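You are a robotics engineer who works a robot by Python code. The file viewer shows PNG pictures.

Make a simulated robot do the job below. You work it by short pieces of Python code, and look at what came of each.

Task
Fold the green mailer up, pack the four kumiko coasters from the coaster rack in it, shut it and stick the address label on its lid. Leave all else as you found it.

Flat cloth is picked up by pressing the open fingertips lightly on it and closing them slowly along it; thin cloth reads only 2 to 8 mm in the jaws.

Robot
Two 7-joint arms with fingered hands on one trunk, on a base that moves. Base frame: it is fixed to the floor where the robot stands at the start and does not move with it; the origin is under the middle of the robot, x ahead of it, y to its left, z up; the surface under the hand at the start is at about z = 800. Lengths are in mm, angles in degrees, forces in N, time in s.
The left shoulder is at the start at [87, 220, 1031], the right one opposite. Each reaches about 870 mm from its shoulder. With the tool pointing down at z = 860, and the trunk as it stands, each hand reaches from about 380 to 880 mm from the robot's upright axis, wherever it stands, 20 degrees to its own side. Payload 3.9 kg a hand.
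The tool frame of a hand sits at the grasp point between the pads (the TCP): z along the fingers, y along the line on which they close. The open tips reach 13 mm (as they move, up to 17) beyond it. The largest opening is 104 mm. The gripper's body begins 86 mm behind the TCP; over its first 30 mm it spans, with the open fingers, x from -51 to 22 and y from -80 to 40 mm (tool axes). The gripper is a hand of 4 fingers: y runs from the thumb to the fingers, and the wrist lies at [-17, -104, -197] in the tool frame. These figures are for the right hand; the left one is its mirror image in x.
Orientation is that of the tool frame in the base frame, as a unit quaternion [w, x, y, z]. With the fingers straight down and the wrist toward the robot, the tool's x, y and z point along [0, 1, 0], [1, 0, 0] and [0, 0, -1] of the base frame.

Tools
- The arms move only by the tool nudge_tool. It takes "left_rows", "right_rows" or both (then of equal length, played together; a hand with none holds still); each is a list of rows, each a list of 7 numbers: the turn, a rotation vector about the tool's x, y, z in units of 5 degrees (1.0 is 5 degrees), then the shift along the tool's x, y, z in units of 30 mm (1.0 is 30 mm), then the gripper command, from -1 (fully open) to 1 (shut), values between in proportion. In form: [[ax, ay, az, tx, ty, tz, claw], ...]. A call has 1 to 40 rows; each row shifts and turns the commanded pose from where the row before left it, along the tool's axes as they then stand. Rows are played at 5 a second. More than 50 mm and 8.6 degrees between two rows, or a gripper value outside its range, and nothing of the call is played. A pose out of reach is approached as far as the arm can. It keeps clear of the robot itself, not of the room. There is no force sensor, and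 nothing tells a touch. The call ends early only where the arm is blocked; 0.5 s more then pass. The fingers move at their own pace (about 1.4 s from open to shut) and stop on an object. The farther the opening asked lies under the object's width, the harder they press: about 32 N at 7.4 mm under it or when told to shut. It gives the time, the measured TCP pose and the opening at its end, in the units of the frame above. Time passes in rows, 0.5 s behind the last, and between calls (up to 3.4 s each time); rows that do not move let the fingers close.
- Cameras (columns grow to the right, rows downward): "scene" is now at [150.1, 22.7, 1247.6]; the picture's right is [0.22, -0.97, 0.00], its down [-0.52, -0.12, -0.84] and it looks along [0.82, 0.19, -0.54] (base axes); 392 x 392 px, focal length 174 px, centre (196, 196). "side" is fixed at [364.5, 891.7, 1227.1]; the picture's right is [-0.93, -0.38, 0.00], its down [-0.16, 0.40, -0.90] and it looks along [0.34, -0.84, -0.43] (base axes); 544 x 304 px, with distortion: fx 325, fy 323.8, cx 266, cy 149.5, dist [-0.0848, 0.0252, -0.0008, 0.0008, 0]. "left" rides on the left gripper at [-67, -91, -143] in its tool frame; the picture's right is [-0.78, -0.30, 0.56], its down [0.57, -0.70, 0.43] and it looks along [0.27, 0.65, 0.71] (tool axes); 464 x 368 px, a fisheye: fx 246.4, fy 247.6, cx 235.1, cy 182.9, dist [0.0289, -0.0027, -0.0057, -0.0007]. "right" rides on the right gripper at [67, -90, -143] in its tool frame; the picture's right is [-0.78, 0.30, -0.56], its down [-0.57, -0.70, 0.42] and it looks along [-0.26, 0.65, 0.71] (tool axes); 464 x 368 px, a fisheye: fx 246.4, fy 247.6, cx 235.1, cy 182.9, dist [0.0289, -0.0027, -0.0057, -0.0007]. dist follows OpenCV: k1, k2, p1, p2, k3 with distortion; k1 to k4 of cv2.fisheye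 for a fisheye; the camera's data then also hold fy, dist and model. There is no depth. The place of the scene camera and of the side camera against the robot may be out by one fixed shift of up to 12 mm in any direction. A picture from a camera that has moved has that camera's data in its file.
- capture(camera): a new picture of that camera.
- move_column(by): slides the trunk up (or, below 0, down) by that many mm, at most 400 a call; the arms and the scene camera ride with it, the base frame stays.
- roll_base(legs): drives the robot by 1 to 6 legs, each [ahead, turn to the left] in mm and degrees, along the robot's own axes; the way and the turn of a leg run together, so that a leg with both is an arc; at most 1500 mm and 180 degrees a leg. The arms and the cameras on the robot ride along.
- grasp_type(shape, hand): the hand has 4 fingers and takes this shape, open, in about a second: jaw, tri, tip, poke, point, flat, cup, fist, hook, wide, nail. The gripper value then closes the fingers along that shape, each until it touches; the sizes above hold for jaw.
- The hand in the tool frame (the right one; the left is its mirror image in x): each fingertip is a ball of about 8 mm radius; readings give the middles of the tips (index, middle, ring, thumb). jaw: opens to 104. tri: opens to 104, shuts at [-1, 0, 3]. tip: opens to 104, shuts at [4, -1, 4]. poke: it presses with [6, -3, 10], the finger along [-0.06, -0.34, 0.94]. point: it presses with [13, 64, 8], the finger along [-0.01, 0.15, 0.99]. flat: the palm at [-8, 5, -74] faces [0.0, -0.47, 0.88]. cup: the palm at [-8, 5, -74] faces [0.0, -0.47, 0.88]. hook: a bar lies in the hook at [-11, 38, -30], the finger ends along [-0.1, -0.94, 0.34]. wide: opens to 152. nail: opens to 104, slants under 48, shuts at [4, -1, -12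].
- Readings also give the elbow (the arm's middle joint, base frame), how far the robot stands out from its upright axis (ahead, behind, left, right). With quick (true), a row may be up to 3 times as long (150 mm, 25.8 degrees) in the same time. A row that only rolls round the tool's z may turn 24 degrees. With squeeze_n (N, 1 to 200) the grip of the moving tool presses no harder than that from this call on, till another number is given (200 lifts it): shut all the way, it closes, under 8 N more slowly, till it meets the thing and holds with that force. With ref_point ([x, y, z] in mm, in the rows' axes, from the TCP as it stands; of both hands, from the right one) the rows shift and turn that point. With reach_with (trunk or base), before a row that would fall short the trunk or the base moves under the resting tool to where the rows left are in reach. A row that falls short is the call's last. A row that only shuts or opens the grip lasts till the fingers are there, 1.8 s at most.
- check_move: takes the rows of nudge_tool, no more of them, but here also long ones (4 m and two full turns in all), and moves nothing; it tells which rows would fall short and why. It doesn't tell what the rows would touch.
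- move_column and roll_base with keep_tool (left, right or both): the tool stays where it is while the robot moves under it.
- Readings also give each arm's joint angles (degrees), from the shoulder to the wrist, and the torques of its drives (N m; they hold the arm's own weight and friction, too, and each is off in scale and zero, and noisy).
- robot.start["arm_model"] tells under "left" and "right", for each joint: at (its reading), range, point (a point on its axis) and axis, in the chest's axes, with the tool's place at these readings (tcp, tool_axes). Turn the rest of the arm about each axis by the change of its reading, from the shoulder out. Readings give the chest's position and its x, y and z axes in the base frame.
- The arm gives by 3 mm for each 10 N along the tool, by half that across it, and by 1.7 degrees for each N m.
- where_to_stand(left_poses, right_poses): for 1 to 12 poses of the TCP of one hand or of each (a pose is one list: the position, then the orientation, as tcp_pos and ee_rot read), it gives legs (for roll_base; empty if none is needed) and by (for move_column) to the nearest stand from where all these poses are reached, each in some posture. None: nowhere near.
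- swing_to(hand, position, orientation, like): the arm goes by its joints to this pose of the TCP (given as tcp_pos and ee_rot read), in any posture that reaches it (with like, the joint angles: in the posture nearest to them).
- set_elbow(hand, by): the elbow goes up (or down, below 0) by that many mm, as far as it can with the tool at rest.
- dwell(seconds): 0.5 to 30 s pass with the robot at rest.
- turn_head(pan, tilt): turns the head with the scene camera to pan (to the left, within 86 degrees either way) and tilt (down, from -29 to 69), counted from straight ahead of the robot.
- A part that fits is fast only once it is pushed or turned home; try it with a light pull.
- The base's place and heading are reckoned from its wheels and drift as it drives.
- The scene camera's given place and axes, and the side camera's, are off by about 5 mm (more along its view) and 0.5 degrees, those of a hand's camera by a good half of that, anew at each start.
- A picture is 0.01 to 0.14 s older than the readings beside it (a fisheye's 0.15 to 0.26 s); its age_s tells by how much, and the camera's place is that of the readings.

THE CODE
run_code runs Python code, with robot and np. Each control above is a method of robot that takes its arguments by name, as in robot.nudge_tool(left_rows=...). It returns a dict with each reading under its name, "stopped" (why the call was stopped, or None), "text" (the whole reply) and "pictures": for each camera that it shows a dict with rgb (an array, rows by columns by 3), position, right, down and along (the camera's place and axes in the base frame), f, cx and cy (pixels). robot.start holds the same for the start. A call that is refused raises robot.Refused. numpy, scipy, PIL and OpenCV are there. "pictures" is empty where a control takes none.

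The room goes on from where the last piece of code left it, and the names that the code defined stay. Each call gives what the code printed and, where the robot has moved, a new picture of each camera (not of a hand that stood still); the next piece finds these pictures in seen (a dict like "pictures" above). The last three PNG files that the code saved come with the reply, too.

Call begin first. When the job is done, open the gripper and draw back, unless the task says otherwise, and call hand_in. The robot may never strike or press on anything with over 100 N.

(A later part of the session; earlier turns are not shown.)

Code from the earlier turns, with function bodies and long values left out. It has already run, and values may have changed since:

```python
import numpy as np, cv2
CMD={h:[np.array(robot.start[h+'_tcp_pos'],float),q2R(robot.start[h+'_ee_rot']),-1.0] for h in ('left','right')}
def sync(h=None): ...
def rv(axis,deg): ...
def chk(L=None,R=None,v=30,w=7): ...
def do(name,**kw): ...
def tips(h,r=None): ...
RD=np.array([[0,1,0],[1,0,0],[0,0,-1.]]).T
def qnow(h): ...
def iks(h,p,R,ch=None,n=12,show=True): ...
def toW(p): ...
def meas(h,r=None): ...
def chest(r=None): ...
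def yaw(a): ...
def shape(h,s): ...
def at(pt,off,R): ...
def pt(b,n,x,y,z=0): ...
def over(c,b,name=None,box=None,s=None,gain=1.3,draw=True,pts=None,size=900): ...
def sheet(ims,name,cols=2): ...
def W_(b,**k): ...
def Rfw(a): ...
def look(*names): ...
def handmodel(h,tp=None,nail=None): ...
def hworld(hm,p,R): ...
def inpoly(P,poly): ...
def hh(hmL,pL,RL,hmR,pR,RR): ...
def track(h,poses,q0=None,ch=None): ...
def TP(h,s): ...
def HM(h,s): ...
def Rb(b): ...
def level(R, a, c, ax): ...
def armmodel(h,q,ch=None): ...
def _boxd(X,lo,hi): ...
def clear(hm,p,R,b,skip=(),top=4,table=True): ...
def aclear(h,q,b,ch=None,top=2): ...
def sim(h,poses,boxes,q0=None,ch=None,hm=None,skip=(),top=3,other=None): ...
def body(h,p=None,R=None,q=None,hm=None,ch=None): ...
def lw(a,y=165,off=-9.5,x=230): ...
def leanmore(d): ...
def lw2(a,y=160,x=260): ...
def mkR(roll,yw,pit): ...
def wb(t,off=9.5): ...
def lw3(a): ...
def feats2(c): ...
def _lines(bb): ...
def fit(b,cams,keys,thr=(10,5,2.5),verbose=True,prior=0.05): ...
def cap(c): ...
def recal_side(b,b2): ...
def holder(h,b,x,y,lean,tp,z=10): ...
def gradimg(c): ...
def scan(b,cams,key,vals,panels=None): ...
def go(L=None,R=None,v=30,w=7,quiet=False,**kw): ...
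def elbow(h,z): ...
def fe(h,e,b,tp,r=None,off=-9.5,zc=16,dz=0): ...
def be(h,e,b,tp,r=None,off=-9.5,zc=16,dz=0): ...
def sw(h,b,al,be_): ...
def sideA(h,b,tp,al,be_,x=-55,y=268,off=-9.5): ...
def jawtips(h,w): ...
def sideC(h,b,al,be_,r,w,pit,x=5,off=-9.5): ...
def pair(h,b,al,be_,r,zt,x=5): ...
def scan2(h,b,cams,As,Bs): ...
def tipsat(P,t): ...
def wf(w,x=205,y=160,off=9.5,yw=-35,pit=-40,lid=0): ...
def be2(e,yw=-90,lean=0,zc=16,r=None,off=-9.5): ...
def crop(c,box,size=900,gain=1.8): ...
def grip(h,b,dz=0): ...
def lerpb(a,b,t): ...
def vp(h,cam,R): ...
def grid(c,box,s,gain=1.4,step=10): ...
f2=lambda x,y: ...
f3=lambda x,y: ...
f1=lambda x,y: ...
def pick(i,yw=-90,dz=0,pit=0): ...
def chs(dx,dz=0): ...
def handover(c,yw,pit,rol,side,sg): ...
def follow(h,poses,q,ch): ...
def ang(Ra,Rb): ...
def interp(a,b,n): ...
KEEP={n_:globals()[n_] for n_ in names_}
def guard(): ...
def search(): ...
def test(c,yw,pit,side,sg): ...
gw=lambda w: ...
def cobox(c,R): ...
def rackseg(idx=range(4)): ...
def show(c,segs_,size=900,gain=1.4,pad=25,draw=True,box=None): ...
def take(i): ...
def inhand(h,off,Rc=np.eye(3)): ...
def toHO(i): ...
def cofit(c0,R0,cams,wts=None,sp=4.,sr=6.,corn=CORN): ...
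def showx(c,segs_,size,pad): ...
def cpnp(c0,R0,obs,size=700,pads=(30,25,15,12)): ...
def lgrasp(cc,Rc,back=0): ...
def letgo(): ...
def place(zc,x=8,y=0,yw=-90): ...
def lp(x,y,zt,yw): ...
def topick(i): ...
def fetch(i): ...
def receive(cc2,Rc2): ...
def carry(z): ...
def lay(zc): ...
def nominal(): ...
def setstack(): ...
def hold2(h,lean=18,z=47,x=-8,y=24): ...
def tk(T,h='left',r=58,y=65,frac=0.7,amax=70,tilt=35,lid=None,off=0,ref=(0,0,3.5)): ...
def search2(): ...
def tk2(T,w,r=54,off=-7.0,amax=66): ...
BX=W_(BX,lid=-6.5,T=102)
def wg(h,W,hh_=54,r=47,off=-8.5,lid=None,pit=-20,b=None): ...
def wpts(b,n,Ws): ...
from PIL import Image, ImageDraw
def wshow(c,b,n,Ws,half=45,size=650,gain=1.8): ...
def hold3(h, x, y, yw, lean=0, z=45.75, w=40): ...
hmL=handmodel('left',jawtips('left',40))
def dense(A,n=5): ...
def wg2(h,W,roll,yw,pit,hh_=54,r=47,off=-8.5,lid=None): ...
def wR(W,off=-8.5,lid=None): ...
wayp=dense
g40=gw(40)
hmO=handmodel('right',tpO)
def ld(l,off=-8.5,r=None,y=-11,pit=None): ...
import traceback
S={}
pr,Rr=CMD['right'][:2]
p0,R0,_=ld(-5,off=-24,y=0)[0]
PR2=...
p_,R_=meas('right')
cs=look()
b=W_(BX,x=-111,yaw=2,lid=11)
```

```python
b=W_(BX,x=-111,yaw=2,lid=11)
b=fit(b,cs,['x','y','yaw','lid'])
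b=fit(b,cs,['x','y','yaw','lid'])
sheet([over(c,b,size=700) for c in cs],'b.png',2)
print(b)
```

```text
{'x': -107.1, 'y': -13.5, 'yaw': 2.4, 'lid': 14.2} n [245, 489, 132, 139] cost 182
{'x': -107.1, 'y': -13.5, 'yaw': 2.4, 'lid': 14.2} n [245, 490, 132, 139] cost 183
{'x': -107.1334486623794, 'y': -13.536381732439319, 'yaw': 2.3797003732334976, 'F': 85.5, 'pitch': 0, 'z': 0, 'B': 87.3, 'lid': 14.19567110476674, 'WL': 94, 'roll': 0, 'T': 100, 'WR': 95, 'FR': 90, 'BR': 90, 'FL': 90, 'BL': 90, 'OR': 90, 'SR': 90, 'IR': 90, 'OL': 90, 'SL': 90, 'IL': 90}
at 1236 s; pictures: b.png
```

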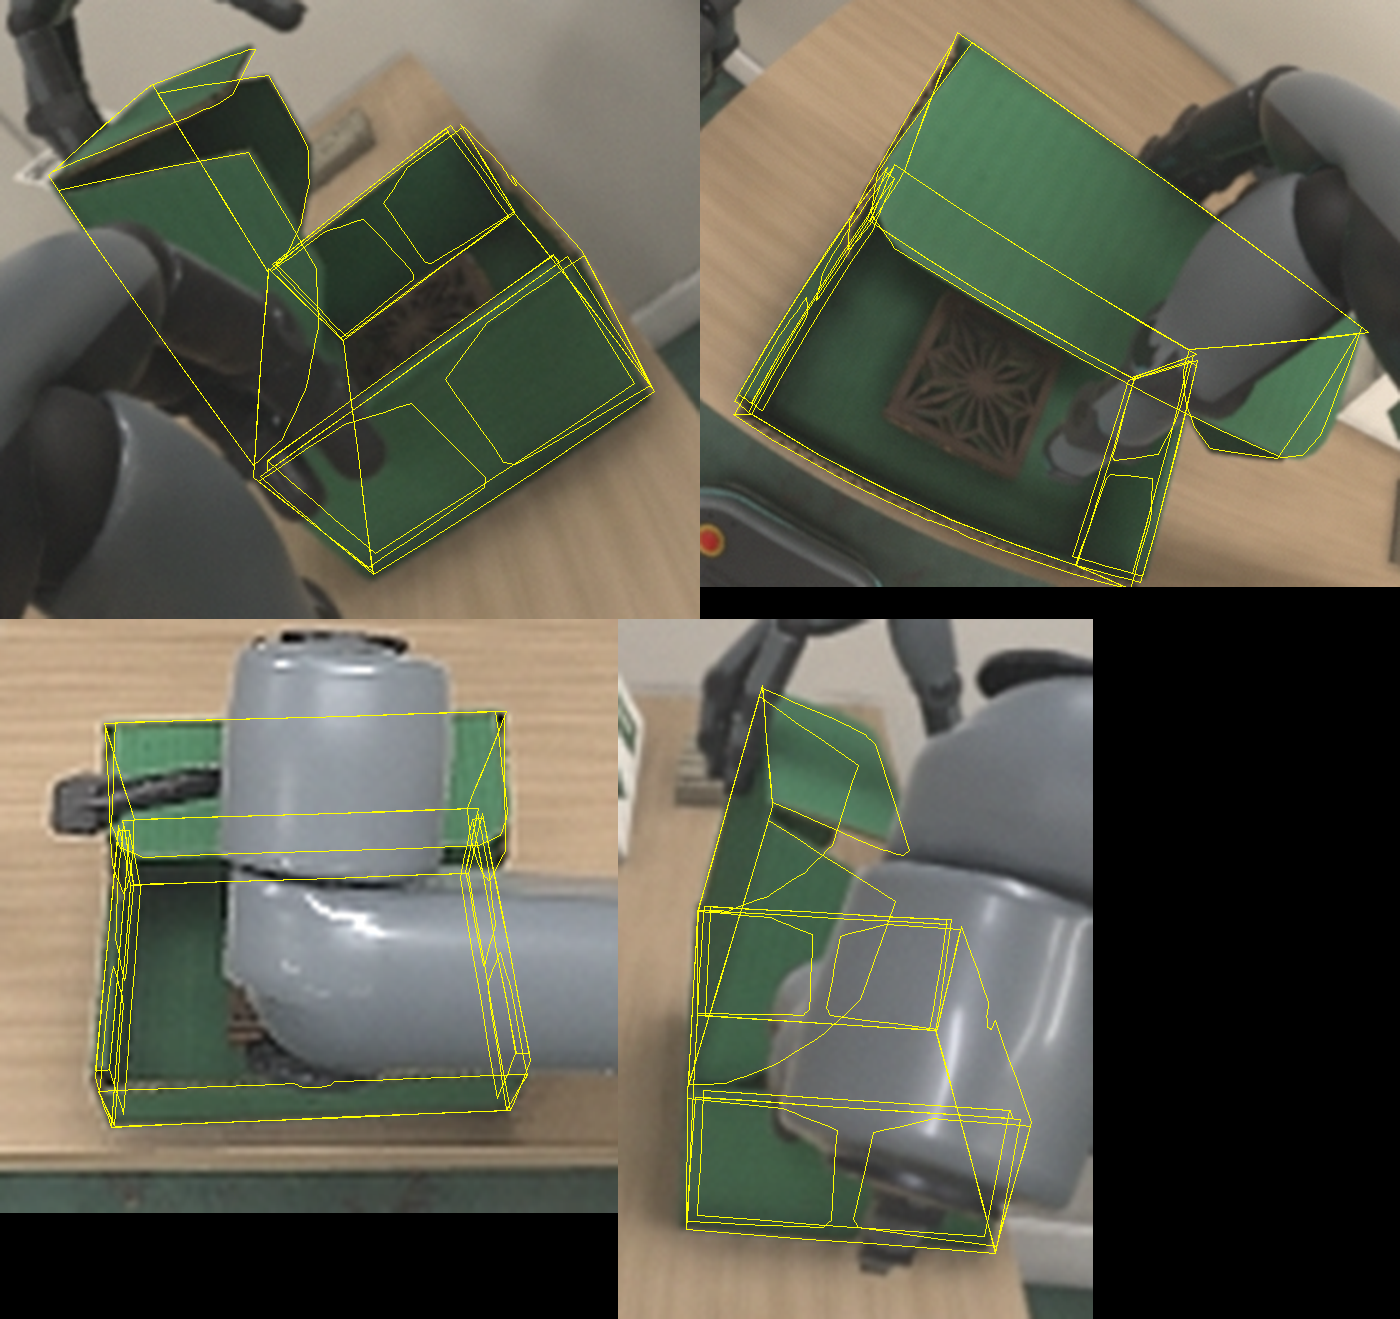

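```python
BX.update({k:b[k] for k in ('x','y','yaw','lid')})
def inlid(P,b,panel='lid'):
    o=pt(b,panel,156.3,0,0); ex=pt(b,panel,157.3,0,0)-o; ey=pt(b,panel,156.3,1,0)-o; ez=pt(b,panel,156.3,0,1)-o
    return np.round((np.array(P)-o)@np.array([ex,ey,ez]).T,1)
KEEP['inlid']=inlid
print(tips('right')); print(inlid(tips('right'),BX))
p_,R_=meas('right'); print(clear(hmO,p_,R_,BX,skip=('floor','stack'),top=6))
print(np.round((tips('right')-p_)@R_,1))
sheet([crop(cs[0],(130,30,290,190),700,1.5),crop(cs[1],(200,110,330,240),700,1.6),crop(cs[3],(295,50,385,140),700,1.4)],'a.png',3)
```

```text
[[ -42.14246291   10.64701275  206.72073085]
 [ -32.37234239  -12.08006334  208.72691068]
 [ -32.79903242  -35.89061427  211.57042967]
 [-152.47401479   -1.14367908  210.14246233]]
[[127.   21.5 -10.4]
 [127.2  -1.6 -19.5]
 [130.3 -25.4 -18.7]
 [152.4  14.3  97.4]]
[('t2-lid', 10), ('t0-lid', 10), ('t1-lid', 11), ('f1-lid', 14), ('f0-lid', 14), ('f2-lid', 14)]
[[ 11.   50.    5.6]
 [-11.8  59.6   3.6]
 [-35.6  59.    0.7]
 [  0.1 -60.4   1.5]]
at 1236 s; pictures: none, as the robot has not moved
```

```python
do('dwell',seconds=0.6)
p_,R_=meas('right'); print(np.round((tips('right')-p_)@R_,1)); print(inlid(tips('right'),BX))
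cs=look()
b=fit(BX,cs,['x','y','yaw','lid'])
ims=[]
for c,bx in zip((cs[0],cs[1],cs[3]),((130,30,290,190),(200,110,330,240),(295,50,385,140))):
    ims.append(Image.fromarray(np.clip(c['rgb']*1.6,0,255).astype(np.uint8)).crop(bx).resize((650,650),Image.BICUBIC))
sheet(ims,'a.png',3)
print(S['last']['text'][:1500])
```

```text
[[ 11.   50.    5.6]
 [-11.8  59.6   3.6]
 [-35.6  59.    0.7]
 [  0.1 -60.4   1.5]]
[[127.1  21.6 -10.5]
 [127.3  -1.5 -19.5]
 [130.3 -25.3 -18.7]
 [152.5  14.3  97.3]]
{'x': -108.2, 'y': -13.6, 'yaw': 2.6, 'lid': 13.8} n [182, 477, 148, 131] cost 164
time_s: 1236.6
left_tcp_pos: [410.0, 409.6, 919.3]
left_ee_rot: [0.173, 0.975, 0.136, 0.023]
left_gripper_width: 39.5
left_shape: jaw
left_fingertips: [[-8.8, 27.9, 3.6], [10.5, 28.1, 4.0], [31.6, 28.2, 1.9], [0.2, -29.4, 2.9]]
left_joint angles: [1.3, 62.0, -12.8, 109.6, 113.9, -67.0, -74.3]
left_joint torques: [8.73, 7.67, 7.82, 5.56, 0.52, 0.24, -0.06]
left_elbow: [35.5, 583.5, 1136.9]
right_tcp_pos: [475.1, 182.2, 1012.1]
right_ee_rot: [0.001, 0.629, 0.778, 0.003]
right_gripper_width: 100.8
right_shape: jaw
right_fingertips: [[11.0, 50.0, 5.6], [-11.8, 59.6, 3.6], [-35.6, 59.0, 0.7], [0.1, -60.4, 1.5]]
right_joint angles: [44.4, 39.2, -66.6, 131.9, 19.0, -99.7, 85.4]
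right_joint torques: [11.29, 1.69, 8.13, 3.8, -0.96, 0.02, -0.18]
right_elbow: [384.3, -195.6, 1125.0]
trunk travel left (down, up): [-730.0, 210.0]
robot x, y, heading: [29.2, 94.9, 11.8]
stands out: [530.0, 243.0, 553.0, 422.0]
chest position: [30.5, 95.0, 1275.7]
chest axes: [[0.9789, 0.2044, -0.0003], [-0.2044, 0.9789, -0.0001], [0.0002, 0.0002, 1.0]]
head pan, tilt: [0.0, 42.1]
at 1237 s; pictures: scene, side, a.png
```

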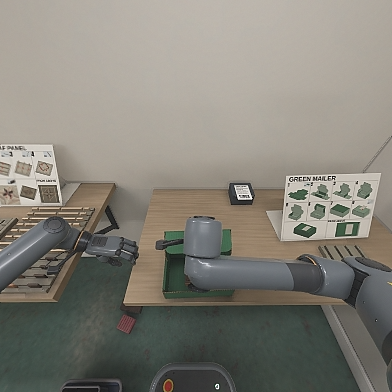

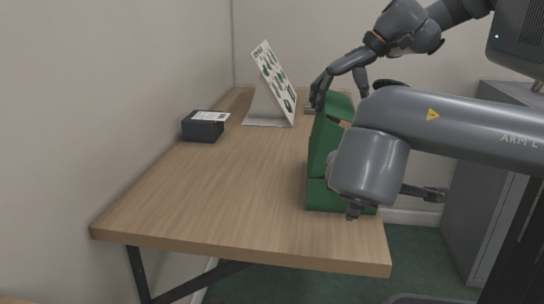

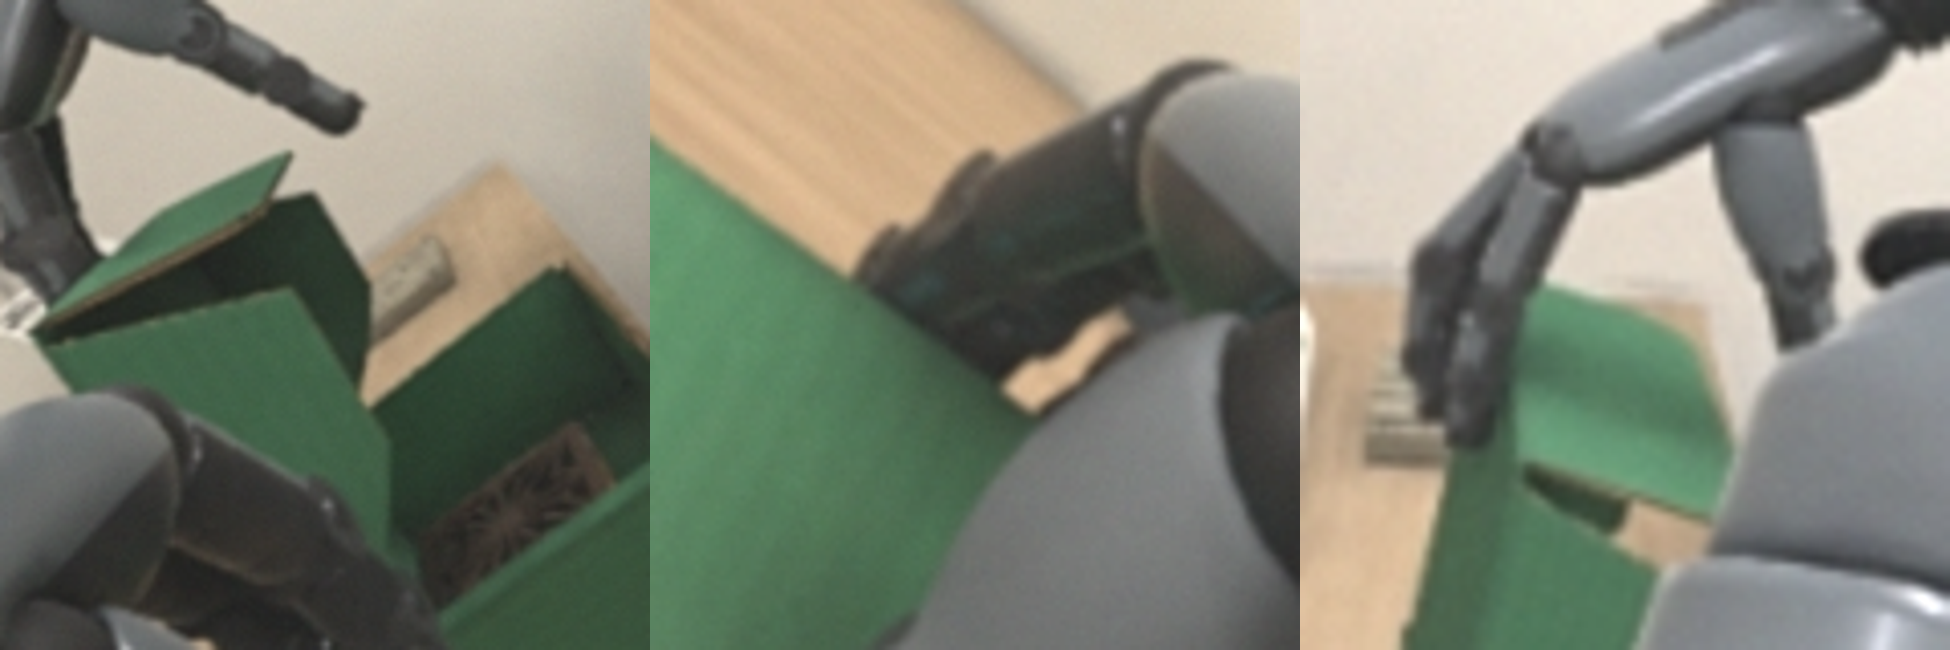

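```python
BX.update({k:b[k] for k in ('x','y','yaw','lid')})
tp10=jawtips('left',12); hm10=handmodel('left',tp10)
def bump(b,y=25,yw=-15,pit=-35,off=-9,hgt=62):
    R=Rb(b)@yaw(yw)@rv([0,1,0],pit)@RD
    P=pt(b,'F',-77.3-hgt,y,off)
    p=at(P,tp10[1],R)
    # shift so that the foremost tip is at the wanted distance
    ex=Rb(b)[:,0]; d=max((p+R@t-P)@ex for t in tp10[:3])
    return [p-ex*d,R]
print(pt(BX,'F',-77.3-62,25,-9))
for yw in (0,-15,-30,-45):
  for pit in (-25,-40):
    p,R=bump(BX,yw=yw,pit=pit)
    print(yw,pit,np.round(p),clear(hm10,p,R,BX,skip=('floor','stack'),top=4))
    _=iks('left',p,R)
```

```text
[-200.32474203    7.29369512   62.40274283]
0 -25 [-214.   -4.   60.] [('f1-F', -6), ('f2-F', -4), ('f0-F', -4), ('t0-F', 0)]
   left [-18, 22, -68, 110, -70, -67, 85] margin 34 elbow [-560.  303.  207.] wrist [-392.    4.  194.]
   left [-21, 22, -57, 130, 122, 65, -118] margin 14 elbow [-575.  305.  213.] wrist [-392.    4.  194.]
0 -40 [-213.   -4.   56.] [('f1-F', -2), ('f0-F', -2), ('f2-F', -1), ('t1-F', 0)]
   left [-15, 24, -70, 101, -88, -69, 103] margin 43 elbow [-546.  314.  207.] wrist [-420.    3.  140.]
   left [-21, 23, -65, 123, 98, 64, -99] margin 21 elbow [-575.  311.  215.] wrist [-420.    3.  140.]
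-15 -25 [-220.   -1.   60.] [('f2-F', -6), ('f1-F', -4), ('t2-F', -1), ('f0-F', 2)]
   left [-15, 33, -69, 117, -64, -55, 82] margin 27 elbow [-543.  359.  226.] wrist [-390.   54.  194.]
   left [-16, 34, -55, 134, 136, 56, -121] margin 10 elbow [-545.  367.  230.] wrist [-390.   54.  194.]
-15 -40 [-219.   -1.   56.] [('f2-F', -3), ('t2-F', -1), ('f1-F', 0), ('t1-F', 3)]
   left [-10, 36, -73, 107, -86, -58, 106] margin 37 elbow [-519.  374.  229.] wrist [-416.   60.  140.]
   left [-18, 36, -63, 129, 106, 51, -99] margin 15 elbow [-557.  369.  235.] wrist [-416.   60.  140.]
-30 -25 [-227.    4.   60.] [('f2-F', -5), ('t2-F', -1), ('f1-F', 1), ('t1-F', 8)]
   left [-13, 43, -66, 121, -58, -40, 77] margin 23 elbow [-534.  400.  250.] wrist [-377.  100.  194.]
   left [-53, 3, -27, 121, -138, 19, 118] margin 13 elbow [-696.  196.  278.] wrist [-377.  100.  194.]
   left [16, 53, -75, 137, 148, 59, -105] margin 7 elbow [-396.  437.  291.] wrist [-377.  100.  194.]
-30 -40 [-225.    3.   56.] [('f2-F', -3), ('t2-F', -1), ('f1-F', 5), ('t1-F', 8)]
   left [-4, 48, -74, 111, -88, -45, 114] margin 33 elbow [-488.  421.  260.] wrist [-400.  113.  140.]
   left [-51, 9, -44, 121, 3, 2, -24] margin 15 elbow [-699.  224.  279.] wrist [-400.  113.  140.]
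   left [-17, 45, -57, 132, 112, 34, -99] margin 12 elbow [-548.  409.  261.] wrist [-400.  113.  140.]
-45 -25 [-231.    8.   60.] [('f2-F', -5), ('t2-F', -1), ('f1-F', 6), ('t1-F', 12)]
   left [-41, 16, -25, 121, -127, 28, 118] margin 23 elbow [-660.  278.  251.] wrist [-351.  141.  194.]
   left [-13, 49, -62, 123, -48, -24, 67] margin 21 elbow [-525.  427.  271.] wrist [-351.  141.  194.]
   left [56, 55, -109, 137, 148, 59, -81] margin 7 elbow [-261.  415.  392.] wrist [-351.  141.  194.]
-45 -40 [-230.    8.   56.] [('f2-F', -3), ('t2-F', -1), ('f1-F', 9), ('t1-F', 12)]
   left [-38, 28, -44, 118, -22, 6, 16] margin 26 elbow [-649.  326.  259.] wrist [-371.  159.  140.]
at 1237 s; pictures: none, as the robot has not moved
```

```python
tp10=jawtips('left',40); hm10=hmL
pB,RB=bump(BX,yw=-12,pit=-35,hgt=66)
print(np.round(pB),clear(hm10,pB,RB,BX,skip=('floor','stack'),top=4))
pl,Rl=CMD['left'][:2]
PL2=[[np.array([-200,215,85.]),yaw(-72)@rv([0,1,0],-25)@RD],[np.array([-262,110,62.]),yaw(-40)@rv([0,1,0],-32)@RD],[pB+[-35,0,0],RB],[pB+[-8,0,0],RB]]
D=wayp([[pl,Rl]]+PL2,3)
try:
    sim('left',D,[BX]*len(D),q0=qnow('left'),hm=hmL,skip=('floor','stack'),other=body('right',hm=hmO));
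except Exception as e:
    traceback.print_exc()
r=chk(L=[a+[g40] for a in PL2])
```

```text
[-230.    0.   54.] [('f2-F', -3), ('t2-F', -1), ('f1-F', 0), ('t1-F', 2)]
  [-10, 55, -4, 116, 107, -67, -72] m27  [('wr-strips', 194), ('wr-table2', 214)] [('t3-table', 88), ('t0-OL', 91), ('t0-SL', 91)] ('f0', 't3', 184)
  [-20, 50, 0, 122, 103, -64, -71] m22  [('wr-strips', 184), ('wr-table2', 201)] [('t3-table', 75), ('th-table', 82), ('t0-OL', 83)] ('f0', 't3', 183)
  [-29, 46, 2, 126, 100, -61, -73] m18  [('wr-strips', 183), ('wr-table2', 191)] [('t3-table', 63), ('th-table', 70), ('f0-OL', 75)] ('f0', 't3', 186)
  [-38, 42, -2, 134, 91, -47, -69] m10  [('wr-table', 189), ('wr-table2', 216)] [('f0-OL', 46), ('t0-OL', 46), ('t0-F', 47)] ('f0', 't3', 165)
  [-46, 43, -13, 139, 80, -28, -64] m5  [('wr-table', 188), ('wr-F', 226)] [('t1-F', 28), ('f1-F', 28), ('t1-FL', 28)] ('f0', 't3', 151)
  [-48, 43, -34, 128, -17, 5, 20] m15  [('wr-table', 211), ('wr-F', 218)] [('f2-F', 22), ('f2-FL', 23), ('t2-F', 23)] ('f0', 't3', 144)
  [-56, 23, -37, 126, -24, 2, 11] m10  [('wr-F', 207), ('wr-FL', 208)] [('f2-F', 20), ('t2-F', 21), ('f2-FL', 22)] ('f0', 't3', 129)
  [-63, 5, -44, 127, 1, 2, -29] m3 UNREACH 15 2 [('wr-F', 199), ('wr-FL', 200)] [('f2-F', 25), ('t2-F', 27), ('f1-F', 32)] ('f1', 't3', 120)
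  [-28, 33, -63, 131, 103, 51, -103] m12  [('wr-F', 224), ('wr-FL', 228)] [('f2-F', 32), ('t2-F', 34), ('f1-F', 35)] ('f2', 't3', 116)
  [-22, 35, -65, 131, 107, 56, -103] m12  [('wr-F', 216), ('wr-FL', 219)] [('f2-F', 23), ('t2-F', 25), ('f1-F', 26)] ('f2', 't3', 110)
  [-20, 35, -65, 131, 109, 57, -103] m13  [('wr-F', 207), ('wr-FL', 211)] [('f2-F', 14), ('t2-F', 16), ('f1-F', 17)] ('f2', 't3', 105)
  [-19, 35, -64, 131, 111, 56, -104] m13  [('wr-F', 199), ('wr-FL', 203)] [('f2-F', 5), ('t2-F', 7), ('f1-F', 8)] ('f2', 't3', 100)
every row is in reach
left fingertips at the last pose, as now bent (base frame): [[357.0, 145.0, 867.0], [356.0, 165.0, 867.0], [354.0, 186.0, 870.0], [309.0, 153.0, 836.0]]
at 1237 s; pictures: scene, side
```

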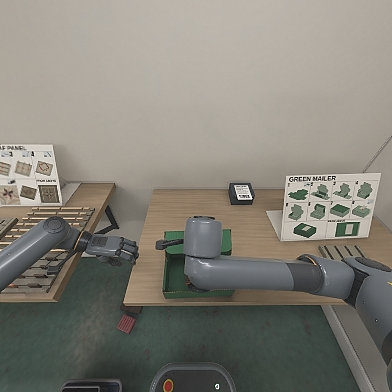

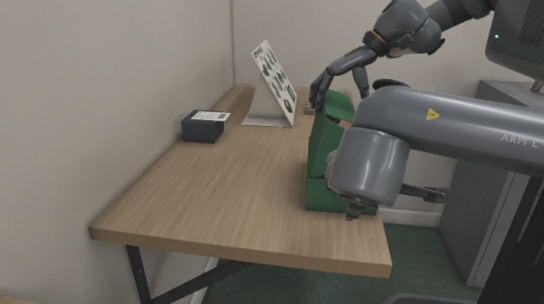

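```python
def bump2(b,yw,pit,lean,y=25,hgt=62):
    R=Rb(b)@rv([0,1,0],-lean)@yaw(yw)@rv([0,1,0],pit)@RD
    P=pt(b,'F',-77.3-hgt,y,-9); ex=Rb(b)[:,0]
    i=int(np.argmax([(R@t)@ex for t in tp10[:3]]))
    return [at(P,tp10[i],R),R]
BT=W_(BX,x=-85,yaw=0)
_old=BX.copy(); BX.update(BT); pR45,RR45,_=ld(50,y=0)[0]; BX.update(_old)
oth=body('right',pR45,RR45,hm=hmO)
for yw,pit,lean in [(-58,0,13),(-58,0,25),(-75,0,25),(-75,-10,20),(-40,0,10),(-20,0,10),(-20,-10,0),(-5,-15,0)]:
    p,R=bump2(BX,yw,pit,lean); p2,R2=bump2(BT,yw,pit,lean)
    print(yw,pit,lean,np.round(p))
    sim('left',[[p+[-20,0,0],R],[p2,R2]],[BX,W_(BT,lid=50)],q0=np.array([-10,26,-52,125,0,-57,10.]),hm=hmL,skip=('floor','stack'),other=oth);
```

```text
-58 0 13 [-242.   12.   53.]
  [-15, 41, -64, 133, -18, -49, 15] m11  [('wr-F', 167), ('wr-OL', 169)] [('f2-F', 14), ('t2-F', 20), ('f1-F', 32)] ('palm', 't3', 20)
  [-4, 45, -64, 131, -7, -48, 17] m12  [('wr-T', 132), ('wr-lid', 137)] [('f2-F', -6), ('t2-F', 0), ('f1-F', 12)] ('palm', 't3', 12)
-58 0 25 [-239.   12.   45.]
  [-22, 40, -64, 126, -41, -36, 23] m18  [('wr-F', 174), ('wr-FL', 176)] [('f2-F', 17), ('t2-F', 20), ('f1-F', 33)] ('palm', 't3', 34)
  [-9, 44, -65, 125, -30, -37, 25] m18  [('wr-T', 149), ('wr-F', 159)] [('f2-F', -3), ('t2-F', 0), ('f1-F', 13)] ('palm', 't3', 16)
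-75 0 25 [-236.   24.   47.]
  [-7, 51, -71, 132, -23, -39, 11] m12  [('wr-F', 161), ('wr-OL', 163)] [('t2-F', 20), ('f2-F', 20), ('t1-F', 37)] ('palm', 't3', 34)
  [9, 56, -75, 129, -15, -36, 17] m14  [('wr-T', 132), ('wr-lid', 139)] [('t2-F', 0), ('f2-F', 0), ('t1-F', 17)] ('palm', 't3', 16)
-75 -10 20 [-235.   24.   45.]
  [-4, 58, -70, 129, -23, -23, 20] m14  [('wr-F', 147), ('wr-OL', 148)] [('t2-F', 20), ('f2-F', 20), ('t1-F', 38)] ('palm', 't3', 36)
  [11, 61, -76, 125, -19, -19, 28] m18  [('wr-T', 122), ('wr-lid', 131)] [('t2-F', 0), ('f2-F', 0), ('t1-F', 18)] ('palm', 't3', 23)
-40 0 10 [-241.   -1.   56.]
  [-23, 30, -63, 129, -32, -53, 29] m15  [('wr-F', 181), ('wr-FL', 183)] [('f2-F', 10), ('t2-F', 20), ('f1-F', 25)] ('palm', 't3', 17)
  [-14, 31, -60, 128, -21, -54, 25] m16  [('wr-T', 148), ('wr-lid', 155)] [('f2-F', -9), ('t2-F', 0), ('f1-F', 5)] ('palm', 't3', 6)
-20 0 10 [-236.  -15.   56.]
  [-23, 23, -67, 122, -48, -61, 51] m22  [('wr-F', 195), ('wr-FL', 203)] [('f2-F', 7), ('f1-F', 17), ('t2-F', 20)] ('palm', 't3', 18)
  [-15, 24, -63, 122, -38, -62, 48] m22  [('wr-T', 164), ('wr-lid', 173)] [('f2-F', -7), ('f1-F', -1), ('t2-F', 0)] ('palm', 't3', 4)
-20 -10 0 [-236.  -15.   58.]
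  [-24, 25, -66, 123, -46, -58, 53] m20  [('wr-F', 193), ('wr-FL', 198)] [('f2-F', 7), ('f1-F', 17), ('t2-F', 20)] ('palm', 't3', 19)
  [-15, 26, -63, 123, -36, -59, 50] m21  [('wr-T', 161), ('wr-lid', 171)] [('f2-F', -7), ('t2-F', 0), ('f1-F', 0)] ('palm', 't3', 4)
-5 -15 0 [-229.  -23.   56.]
  [-24, 18, -68, 114, -63, -65, 71] m29  [('wr-F', 201), ('wr-FL', 217)] [('f2-F', 8), ('f1-F', 12), ('f0-F', 12)] ('palm', 't3', 24)
  [-16, 19, -65, 115, -53, -64, 68] m29  [('wr-T', 173), ('wr-F', 185)] [('f0-F', -8), ('f2-F', -7), ('f1-F', -4)] ('palm', 't3', 6)
at 1237 s; pictures: none, as the robot has not moved
```

```python
pB,RB=bump2(BX,-72,-2,24,y=22,hgt=64)
Ra=rv([0,1,0],-12)@yaw(-78)@rv([0,1,0],0)@RD
PL2=[[np.array([-160,215,70.]),Ra],[np.array([-235,165,45.]),RB],[pB+[-25,70,0],RB],[pB+[-22,0,0],RB],[pB+[-7,0,0],RB]]
D=wayp([[pl,Rl]]+PL2,3)
sim('left',D,[BX]*len(D),q0=qnow('left'),hm=hmL,skip=('floor','stack'),other=body('right',hm=hmO));
r=chk(L=[a+[g40] for a in PL2])
```

```text
[-6, 62, -12, 119, 102, -60, -68] m25  [('wr-strips', 221), ('fore-lid', 226)] [('f2-WL', 84), ('f0-OL', 85), ('f0-SL', 85)] ('f2', 't0', 179)
  [-11, 64, -15, 127, 88, -52, -60] m17  [('fore-T', 205), ('fore-WL', 212)] [('f0-OL', 70), ('f0-SL', 70), ('t3-table', 72)] ('fore', 'cam', 170)
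  [-18, 55, -15, 132, 66, -54, -53] m11  [('fore-T', 191), ('fore-WL', 196)] [('f0-OL', 53), ('f0-SL', 53), ('f0-FL', 57)] ('fore', 'cam', 151)
  [-29, 31, -10, 136, 52, -64, -64] m8  [('fore-T', 193), ('fore-WL', 198)] [('f0-OL', 36), ('f0-SL', 36), ('f0-F', 40)] ('fore', 'cam', 148)
  [-38, 0, -7, 138, 40, -76, -85] m6  [('fore-T', 196), ('wr-table', 196)] [('f1-OL', 27), ('f0-F', 27), ('f1-SL', 28)] ('fore', 'cam', 146)
  [-48, 0, -11, 140, 40, -65, -91] m4  [('wr-table', 198), ('wr-OL', 208)] [('f2-OL', 22), ('f2-SL', 24), ('f2-F', 24)] ('f2', 't3', 162)
  [-32, 61, -41, 137, 3, -20, -14] m7  [('wr-OL', 199), ('wr-F', 199)] [('f2-F', 7), ('f2-FL', 7), ('f2-OL', 10)] ('f2', 't3', 147)
  [-7, 74, -66, 131, -41, -20, 43] m12  [('wr-F', 191), ('wr-OL', 191)] [('t2-F', 12), ('t2-FL', 12), ('f2-F', 12)] ('f2', 't3', 135)
  [6, 73, -81, 132, -45, -28, 51] m12  [('wr-F', 187), ('wr-OL', 188)] [('t2-F', 21), ('f2-F', 21), ('t2-FL', 30)] ('palm', 't3', 125)
  [12, 69, -87, 131, -42, -33, 50] m12  [('wr-F', 178), ('wr-OL', 179)] [('t2-F', 22), ('f2-F', 22), ('t1-F', 39)] ('palm', 't3', 114)
  [14, 64, -89, 131, -39, -37, 46] m13  [('wr-F', 171), ('wr-FL', 173)] [('t2-F', 22), ('f2-F', 22), ('t1-F', 39)] ('palm', 't3', 106)
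  [14, 58, -88, 130, -35, -41, 41] m14  [('wr-F', 166), ('wr-FL', 168)] [('t2-F', 22), ('f2-F', 22), ('t1-F', 39)] ('palm', 't3', 101)
  [13, 58, -87, 130, -34, -40, 39] m14  [('wr-F', 162), ('wr-FL', 164)] [('t2-F', 17), ('f2-F', 17), ('t1-F', 34)] ('palm', 't3', 97)
  [13, 58, -86, 129, -33, -40, 38] m14  [('wr-F', 159), ('wr-OL', 161)] [('t2-F', 12), ('f2-F', 12), ('t1-F', 29)] ('palm', 't3', 93)
  [13, 57, -86, 129, -32, -39, 38] m14  [('wr-F', 155), ('wr-OL', 157)] [('t2-F', 7), ('f2-F', 7), ('t1-F', 24)] ('palm', 't3', 89)
every row is in reach
left fingertips at the last pose, as now bent (base frame): [[330.0, 143.0, 847.0], [345.0, 153.0, 854.0], [360.0, 163.0, 865.0], [309.0, 196.0, 842.0]]
at 1237 s; pictures: scene, side
```

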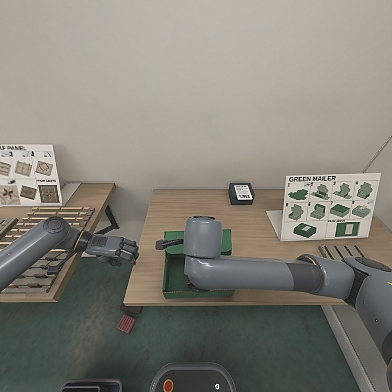

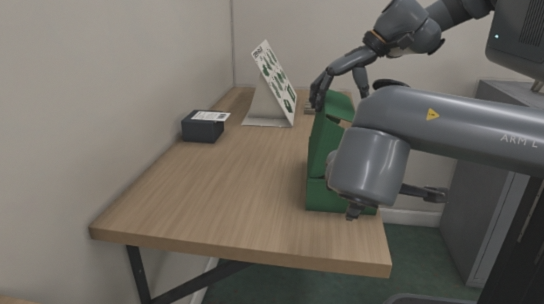

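```python
pr0=meas('right')[0]
r=do('roll_base',legs=[[-90,0]],keep_tool='both'); sync()
print(chest()[0],meas('right')[0]-pr0,qnow('right'),qnow('left'))
cs=look()
b=fit(BX,cs,['x','y','yaw','lid'])
sheet([over(c,b,size=700) for c in cs],'b.png',2)
pl,Rl=CMD['left'][:2]
PL2=[[np.array([-165,220,75.]),Ra],[np.array([-255,165,47.]),RB],[pB+[-25,70,0],RB],[pB+[-22,0,0],RB],[pB+[-7,0,0],RB]]
D=wayp([[pl,Rl]]+PL2,2)
sim('left',D,[BX]*len(D),q0=qnow('left'),hm=hmL,skip=('floor','stack'),other=body('right',hm=hmO));
```

```text
[-634.87831649    4.31080243  477.        ] [-0.51212256 -0.50767163 -0.3       ] [ 49.5  37.  -62.2 116.2  24.7 -90.3  78. ] [ 19.8  52.9 -19.4  89.9 110.5 -74.  -75.4]
{'x': -113.2, 'y': -12.9, 'yaw': 3.3, 'lid': 12.1} n [253, 437, 109, 119] cost 167
  [10, 57, -21, 106, 96, -61, -66] m37  [('fore-T', 218), ('fore-lid', 223)] [('f0-OL', 80), ('f0-SL', 80), ('t3-table', 81)] ('f0', 't3', 181)
  [4, 62, -27, 119, 76, -50, -51] m25  [('fore-T', 201), ('fore-WL', 205)] [('f0-SL', 60), ('f0-OL', 60), ('t0-table', 62)] ('fore', 'cam', 157)
  [-10, 60, -28, 128, 57, -39, -43] m15  [('wr-table', 209), ('wr-OL', 220)] [('f0-OL', 38), ('f0-F', 39), ('f1-OL', 39)] ('f2', 't3', 167)
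  [-14, 66, -43, 130, 17, -20, -12] m13  [('wr-table', 215), ('wr-OL', 221)] [('f2-F', 33), ('f2-FL', 34), ('f2-OL', 34)] ('f2', 't3', 167)
  [-4, 67, -56, 128, -3, -21, 10] m15  [('wr-F', 200), ('wr-OL', 201)] [('f2-F', 17), ('f2-FL', 17), ('t2-F', 19)] ('f2', 't3', 144)
  [5, 64, -66, 127, -13, -25, 21] m16  [('wr-F', 185), ('wr-OL', 186)] [('t2-F', 21), ('f2-F', 21), ('t2-FL', 30)] ('palm', 't3', 124)
  [11, 59, -72, 126, -15, -31, 25] m18  [('wr-F', 172), ('wr-OL', 173)] [('t2-F', 22), ('f2-F', 22), ('t1-F', 39)] ('palm', 't3', 108)
  [14, 53, -75, 124, -14, -36, 24] m20  [('wr-F', 164), ('wr-FL', 166)] [('t2-F', 22), ('f2-F', 22), ('t1-F', 39)] ('palm', 't3', 100)
  [15, 53, -75, 123, -13, -35, 24] m20  [('wr-F', 159), ('wr-OL', 160)] [('t2-F', 14), ('f2-F', 14), ('t1-F', 32)] ('palm', 't3', 94)
  [16, 52, -74, 122, -12, -35, 24] m21  [('wr-F', 154), ('wr-OL', 155)] [('t2-F', 7), ('f2-F', 7), ('t1-F', 24)] ('palm', 't3', 88)
at 1240 s; pictures: scene, side, b.png
```

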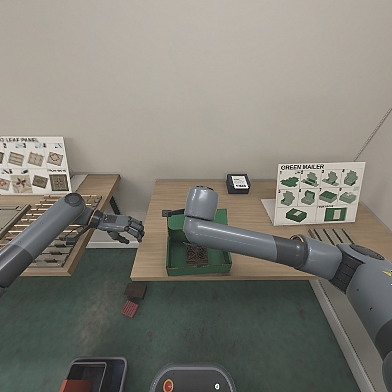

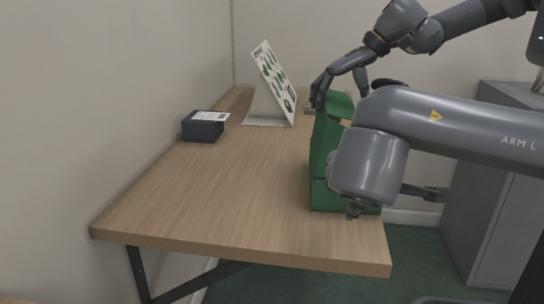

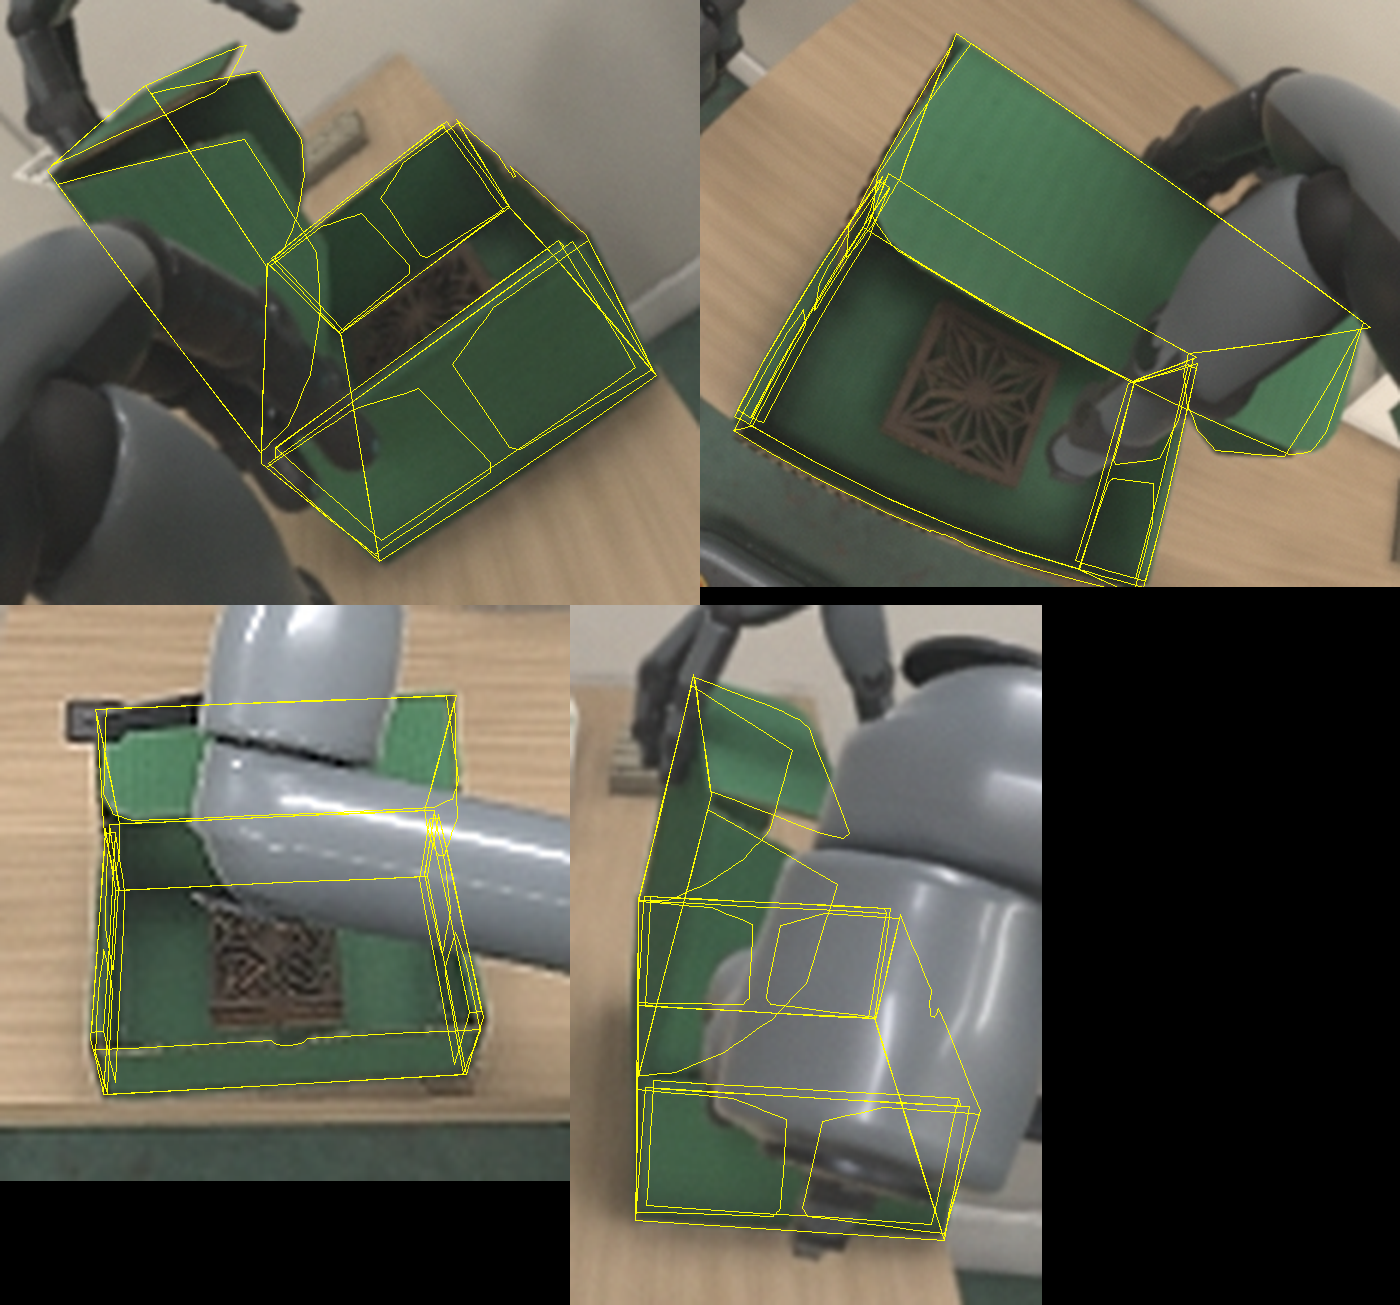

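```python
BX.update({k:b[k] for k in ('x','y','yaw','lid')})
pB,RB=bump2(BX,-70,0,22,y=20,hgt=64)
PL2=[[np.array([-170,220,75.]),Ra],[np.array([-268,165,50.]),RB],[pB+[-28,70,0],RB],[pB+[-24,0,0],RB],[pB+[-8,0,0],RB]]
go(L=[a+[g40] for a in PL2[:4]],v=18,w=4)
go(L=[PL2[4]+[g40]],v=8)
cs=look()
sheet([over(c,BX,size=700) for c in cs],'b.png',2)
print(tips('left'))
```

```text
left p [-267.2   14.9   51.5] err [-0.  -0.1  1.5] rot 0.2 w 39.5 q [-18, 23, -48, 127, 1, -49, -27]
left p [-250.8   14.3   50.8] err [ 0.4 -0.7  0.8] rot 0.1 w 39.5 q [-16, 23, -47, 125, 3, -50, -27]
[[-246.91147394  -14.82398097   48.00331262]
 [-230.26966127   -7.4500307    54.43486986]
 [-213.06519821    0.66382966   63.80512708]
 [-260.75998483   41.39985077   44.55664887]]
at 1246 s; pictures: scene, left, side, b.png
```

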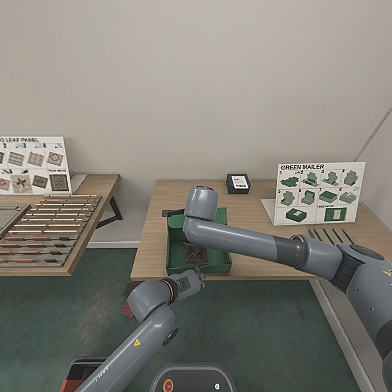

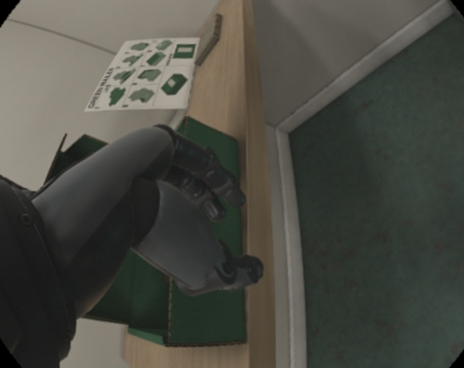

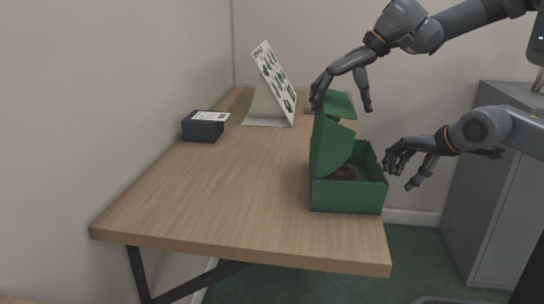

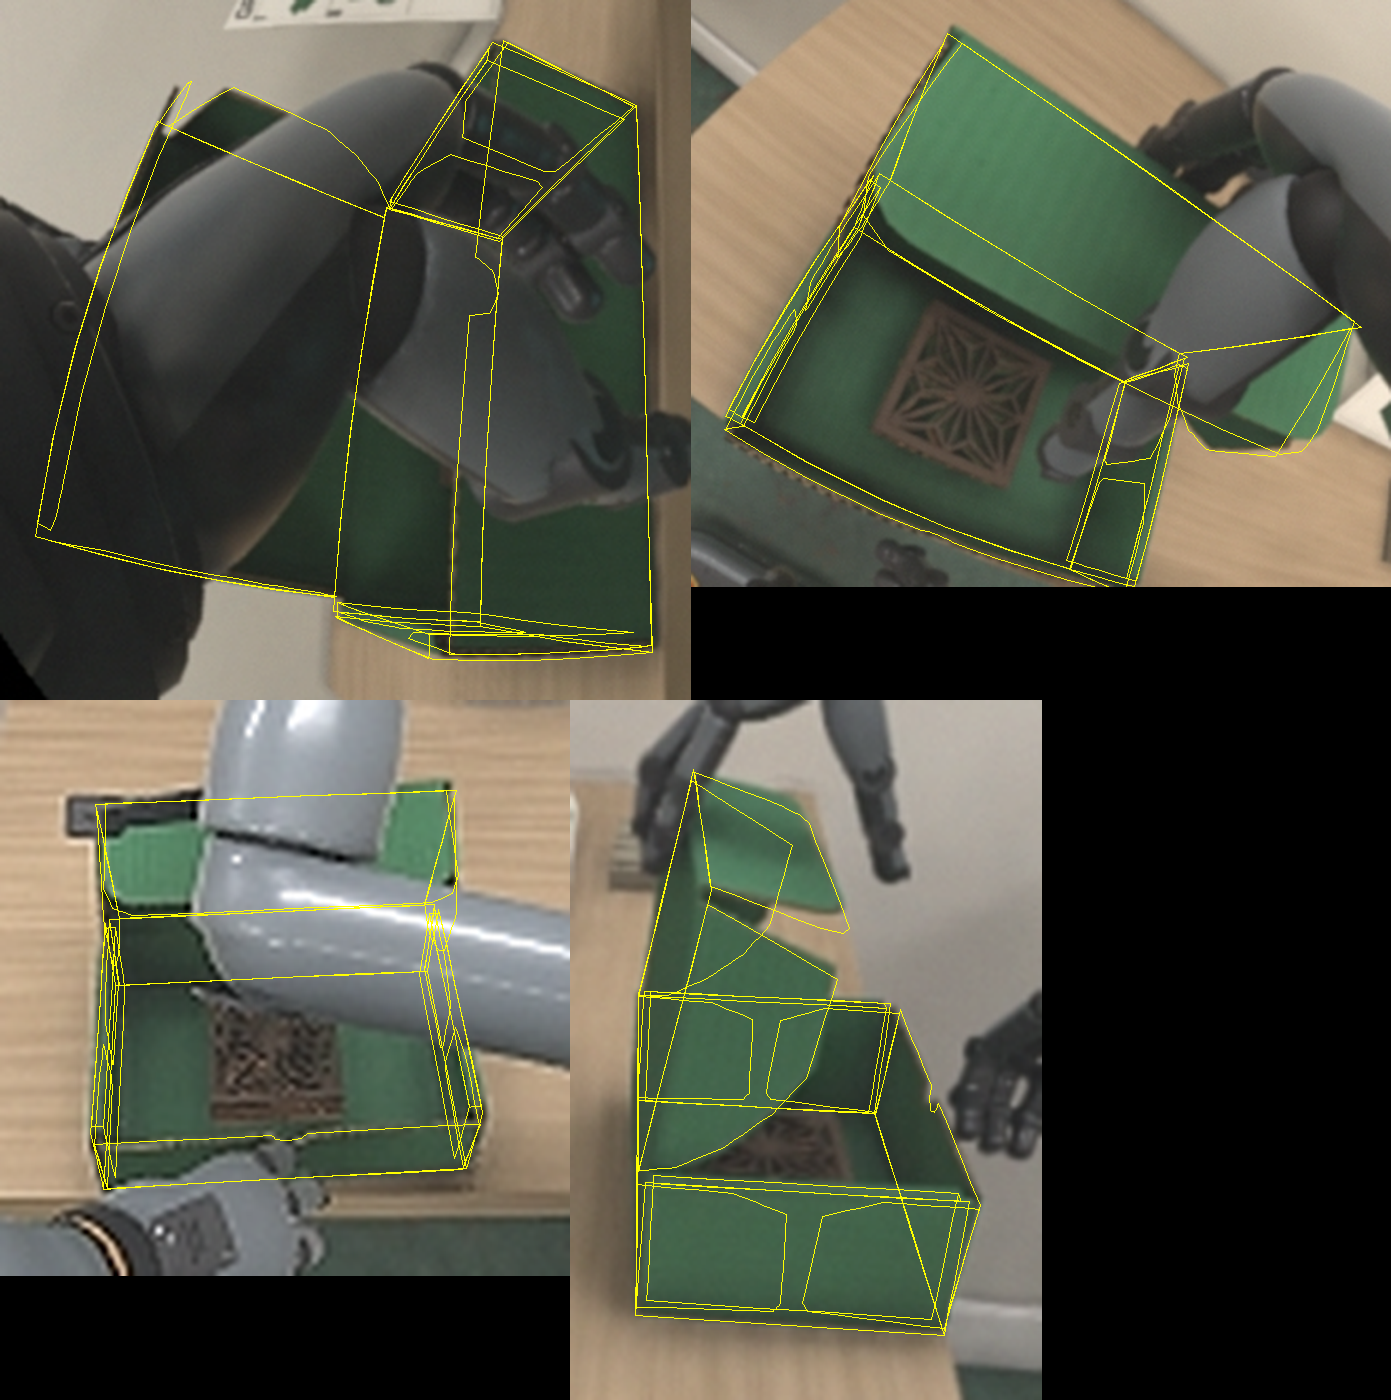

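```python
pr,Rr=CMD['right'][:2]
go(L=[[pB,RB,g40]],v=5)
go(L=[[pB+[16,0,0],RB,g40]],R=[[pr+[0,0,-3],Rr,-1]],v=4)
cs=look()
b=fit(W_(BX,x=-99,lid=17),cs,['x','y','yaw','lid'])
sheet([over(c,b,size=700) for c in cs],'b.png',2)
p_,R_=meas('right'); print(np.round((tips('right')-p_)@R_,1)); print(inlid(tips('right'),b))
```

```text
left p [-243.8   15.3   51. ] err [-0.6  0.2  1. ] rot 0.1 w 39.5 q [-14, 23, -46, 124, 5, -50, -27]
left p [-227.6   13.6   50.8] err [-0.4 -1.5  0.8] rot 0.1 w 39.5 q [-11, 22, -45, 122, 7, -50, -27]
right p [-94.8  -2.  209.3] err [-2.2 -0.9  0.5] rot 0.2 w 101.2 q [49, 37, -62, 116, 24, -90, 78]
{'x': -104.3, 'y': -12.1, 'yaw': 4.8, 'lid': 13.1} n [216, 439, 114, 153] cost 164
[[ 12.2  58.1   3.4]
 [-11.8  59.6   3.6]
 [-35.6  59.    0.7]
 [  0.1 -60.4   1.5]]
[[125.9  17.1 -11. ]
 [125.8  -7.  -10.6]
 [129.1 -30.6  -8.7]
 [148.6  14.1 105.9]]
at 1249 s; pictures: scene, left, side, b.png
```

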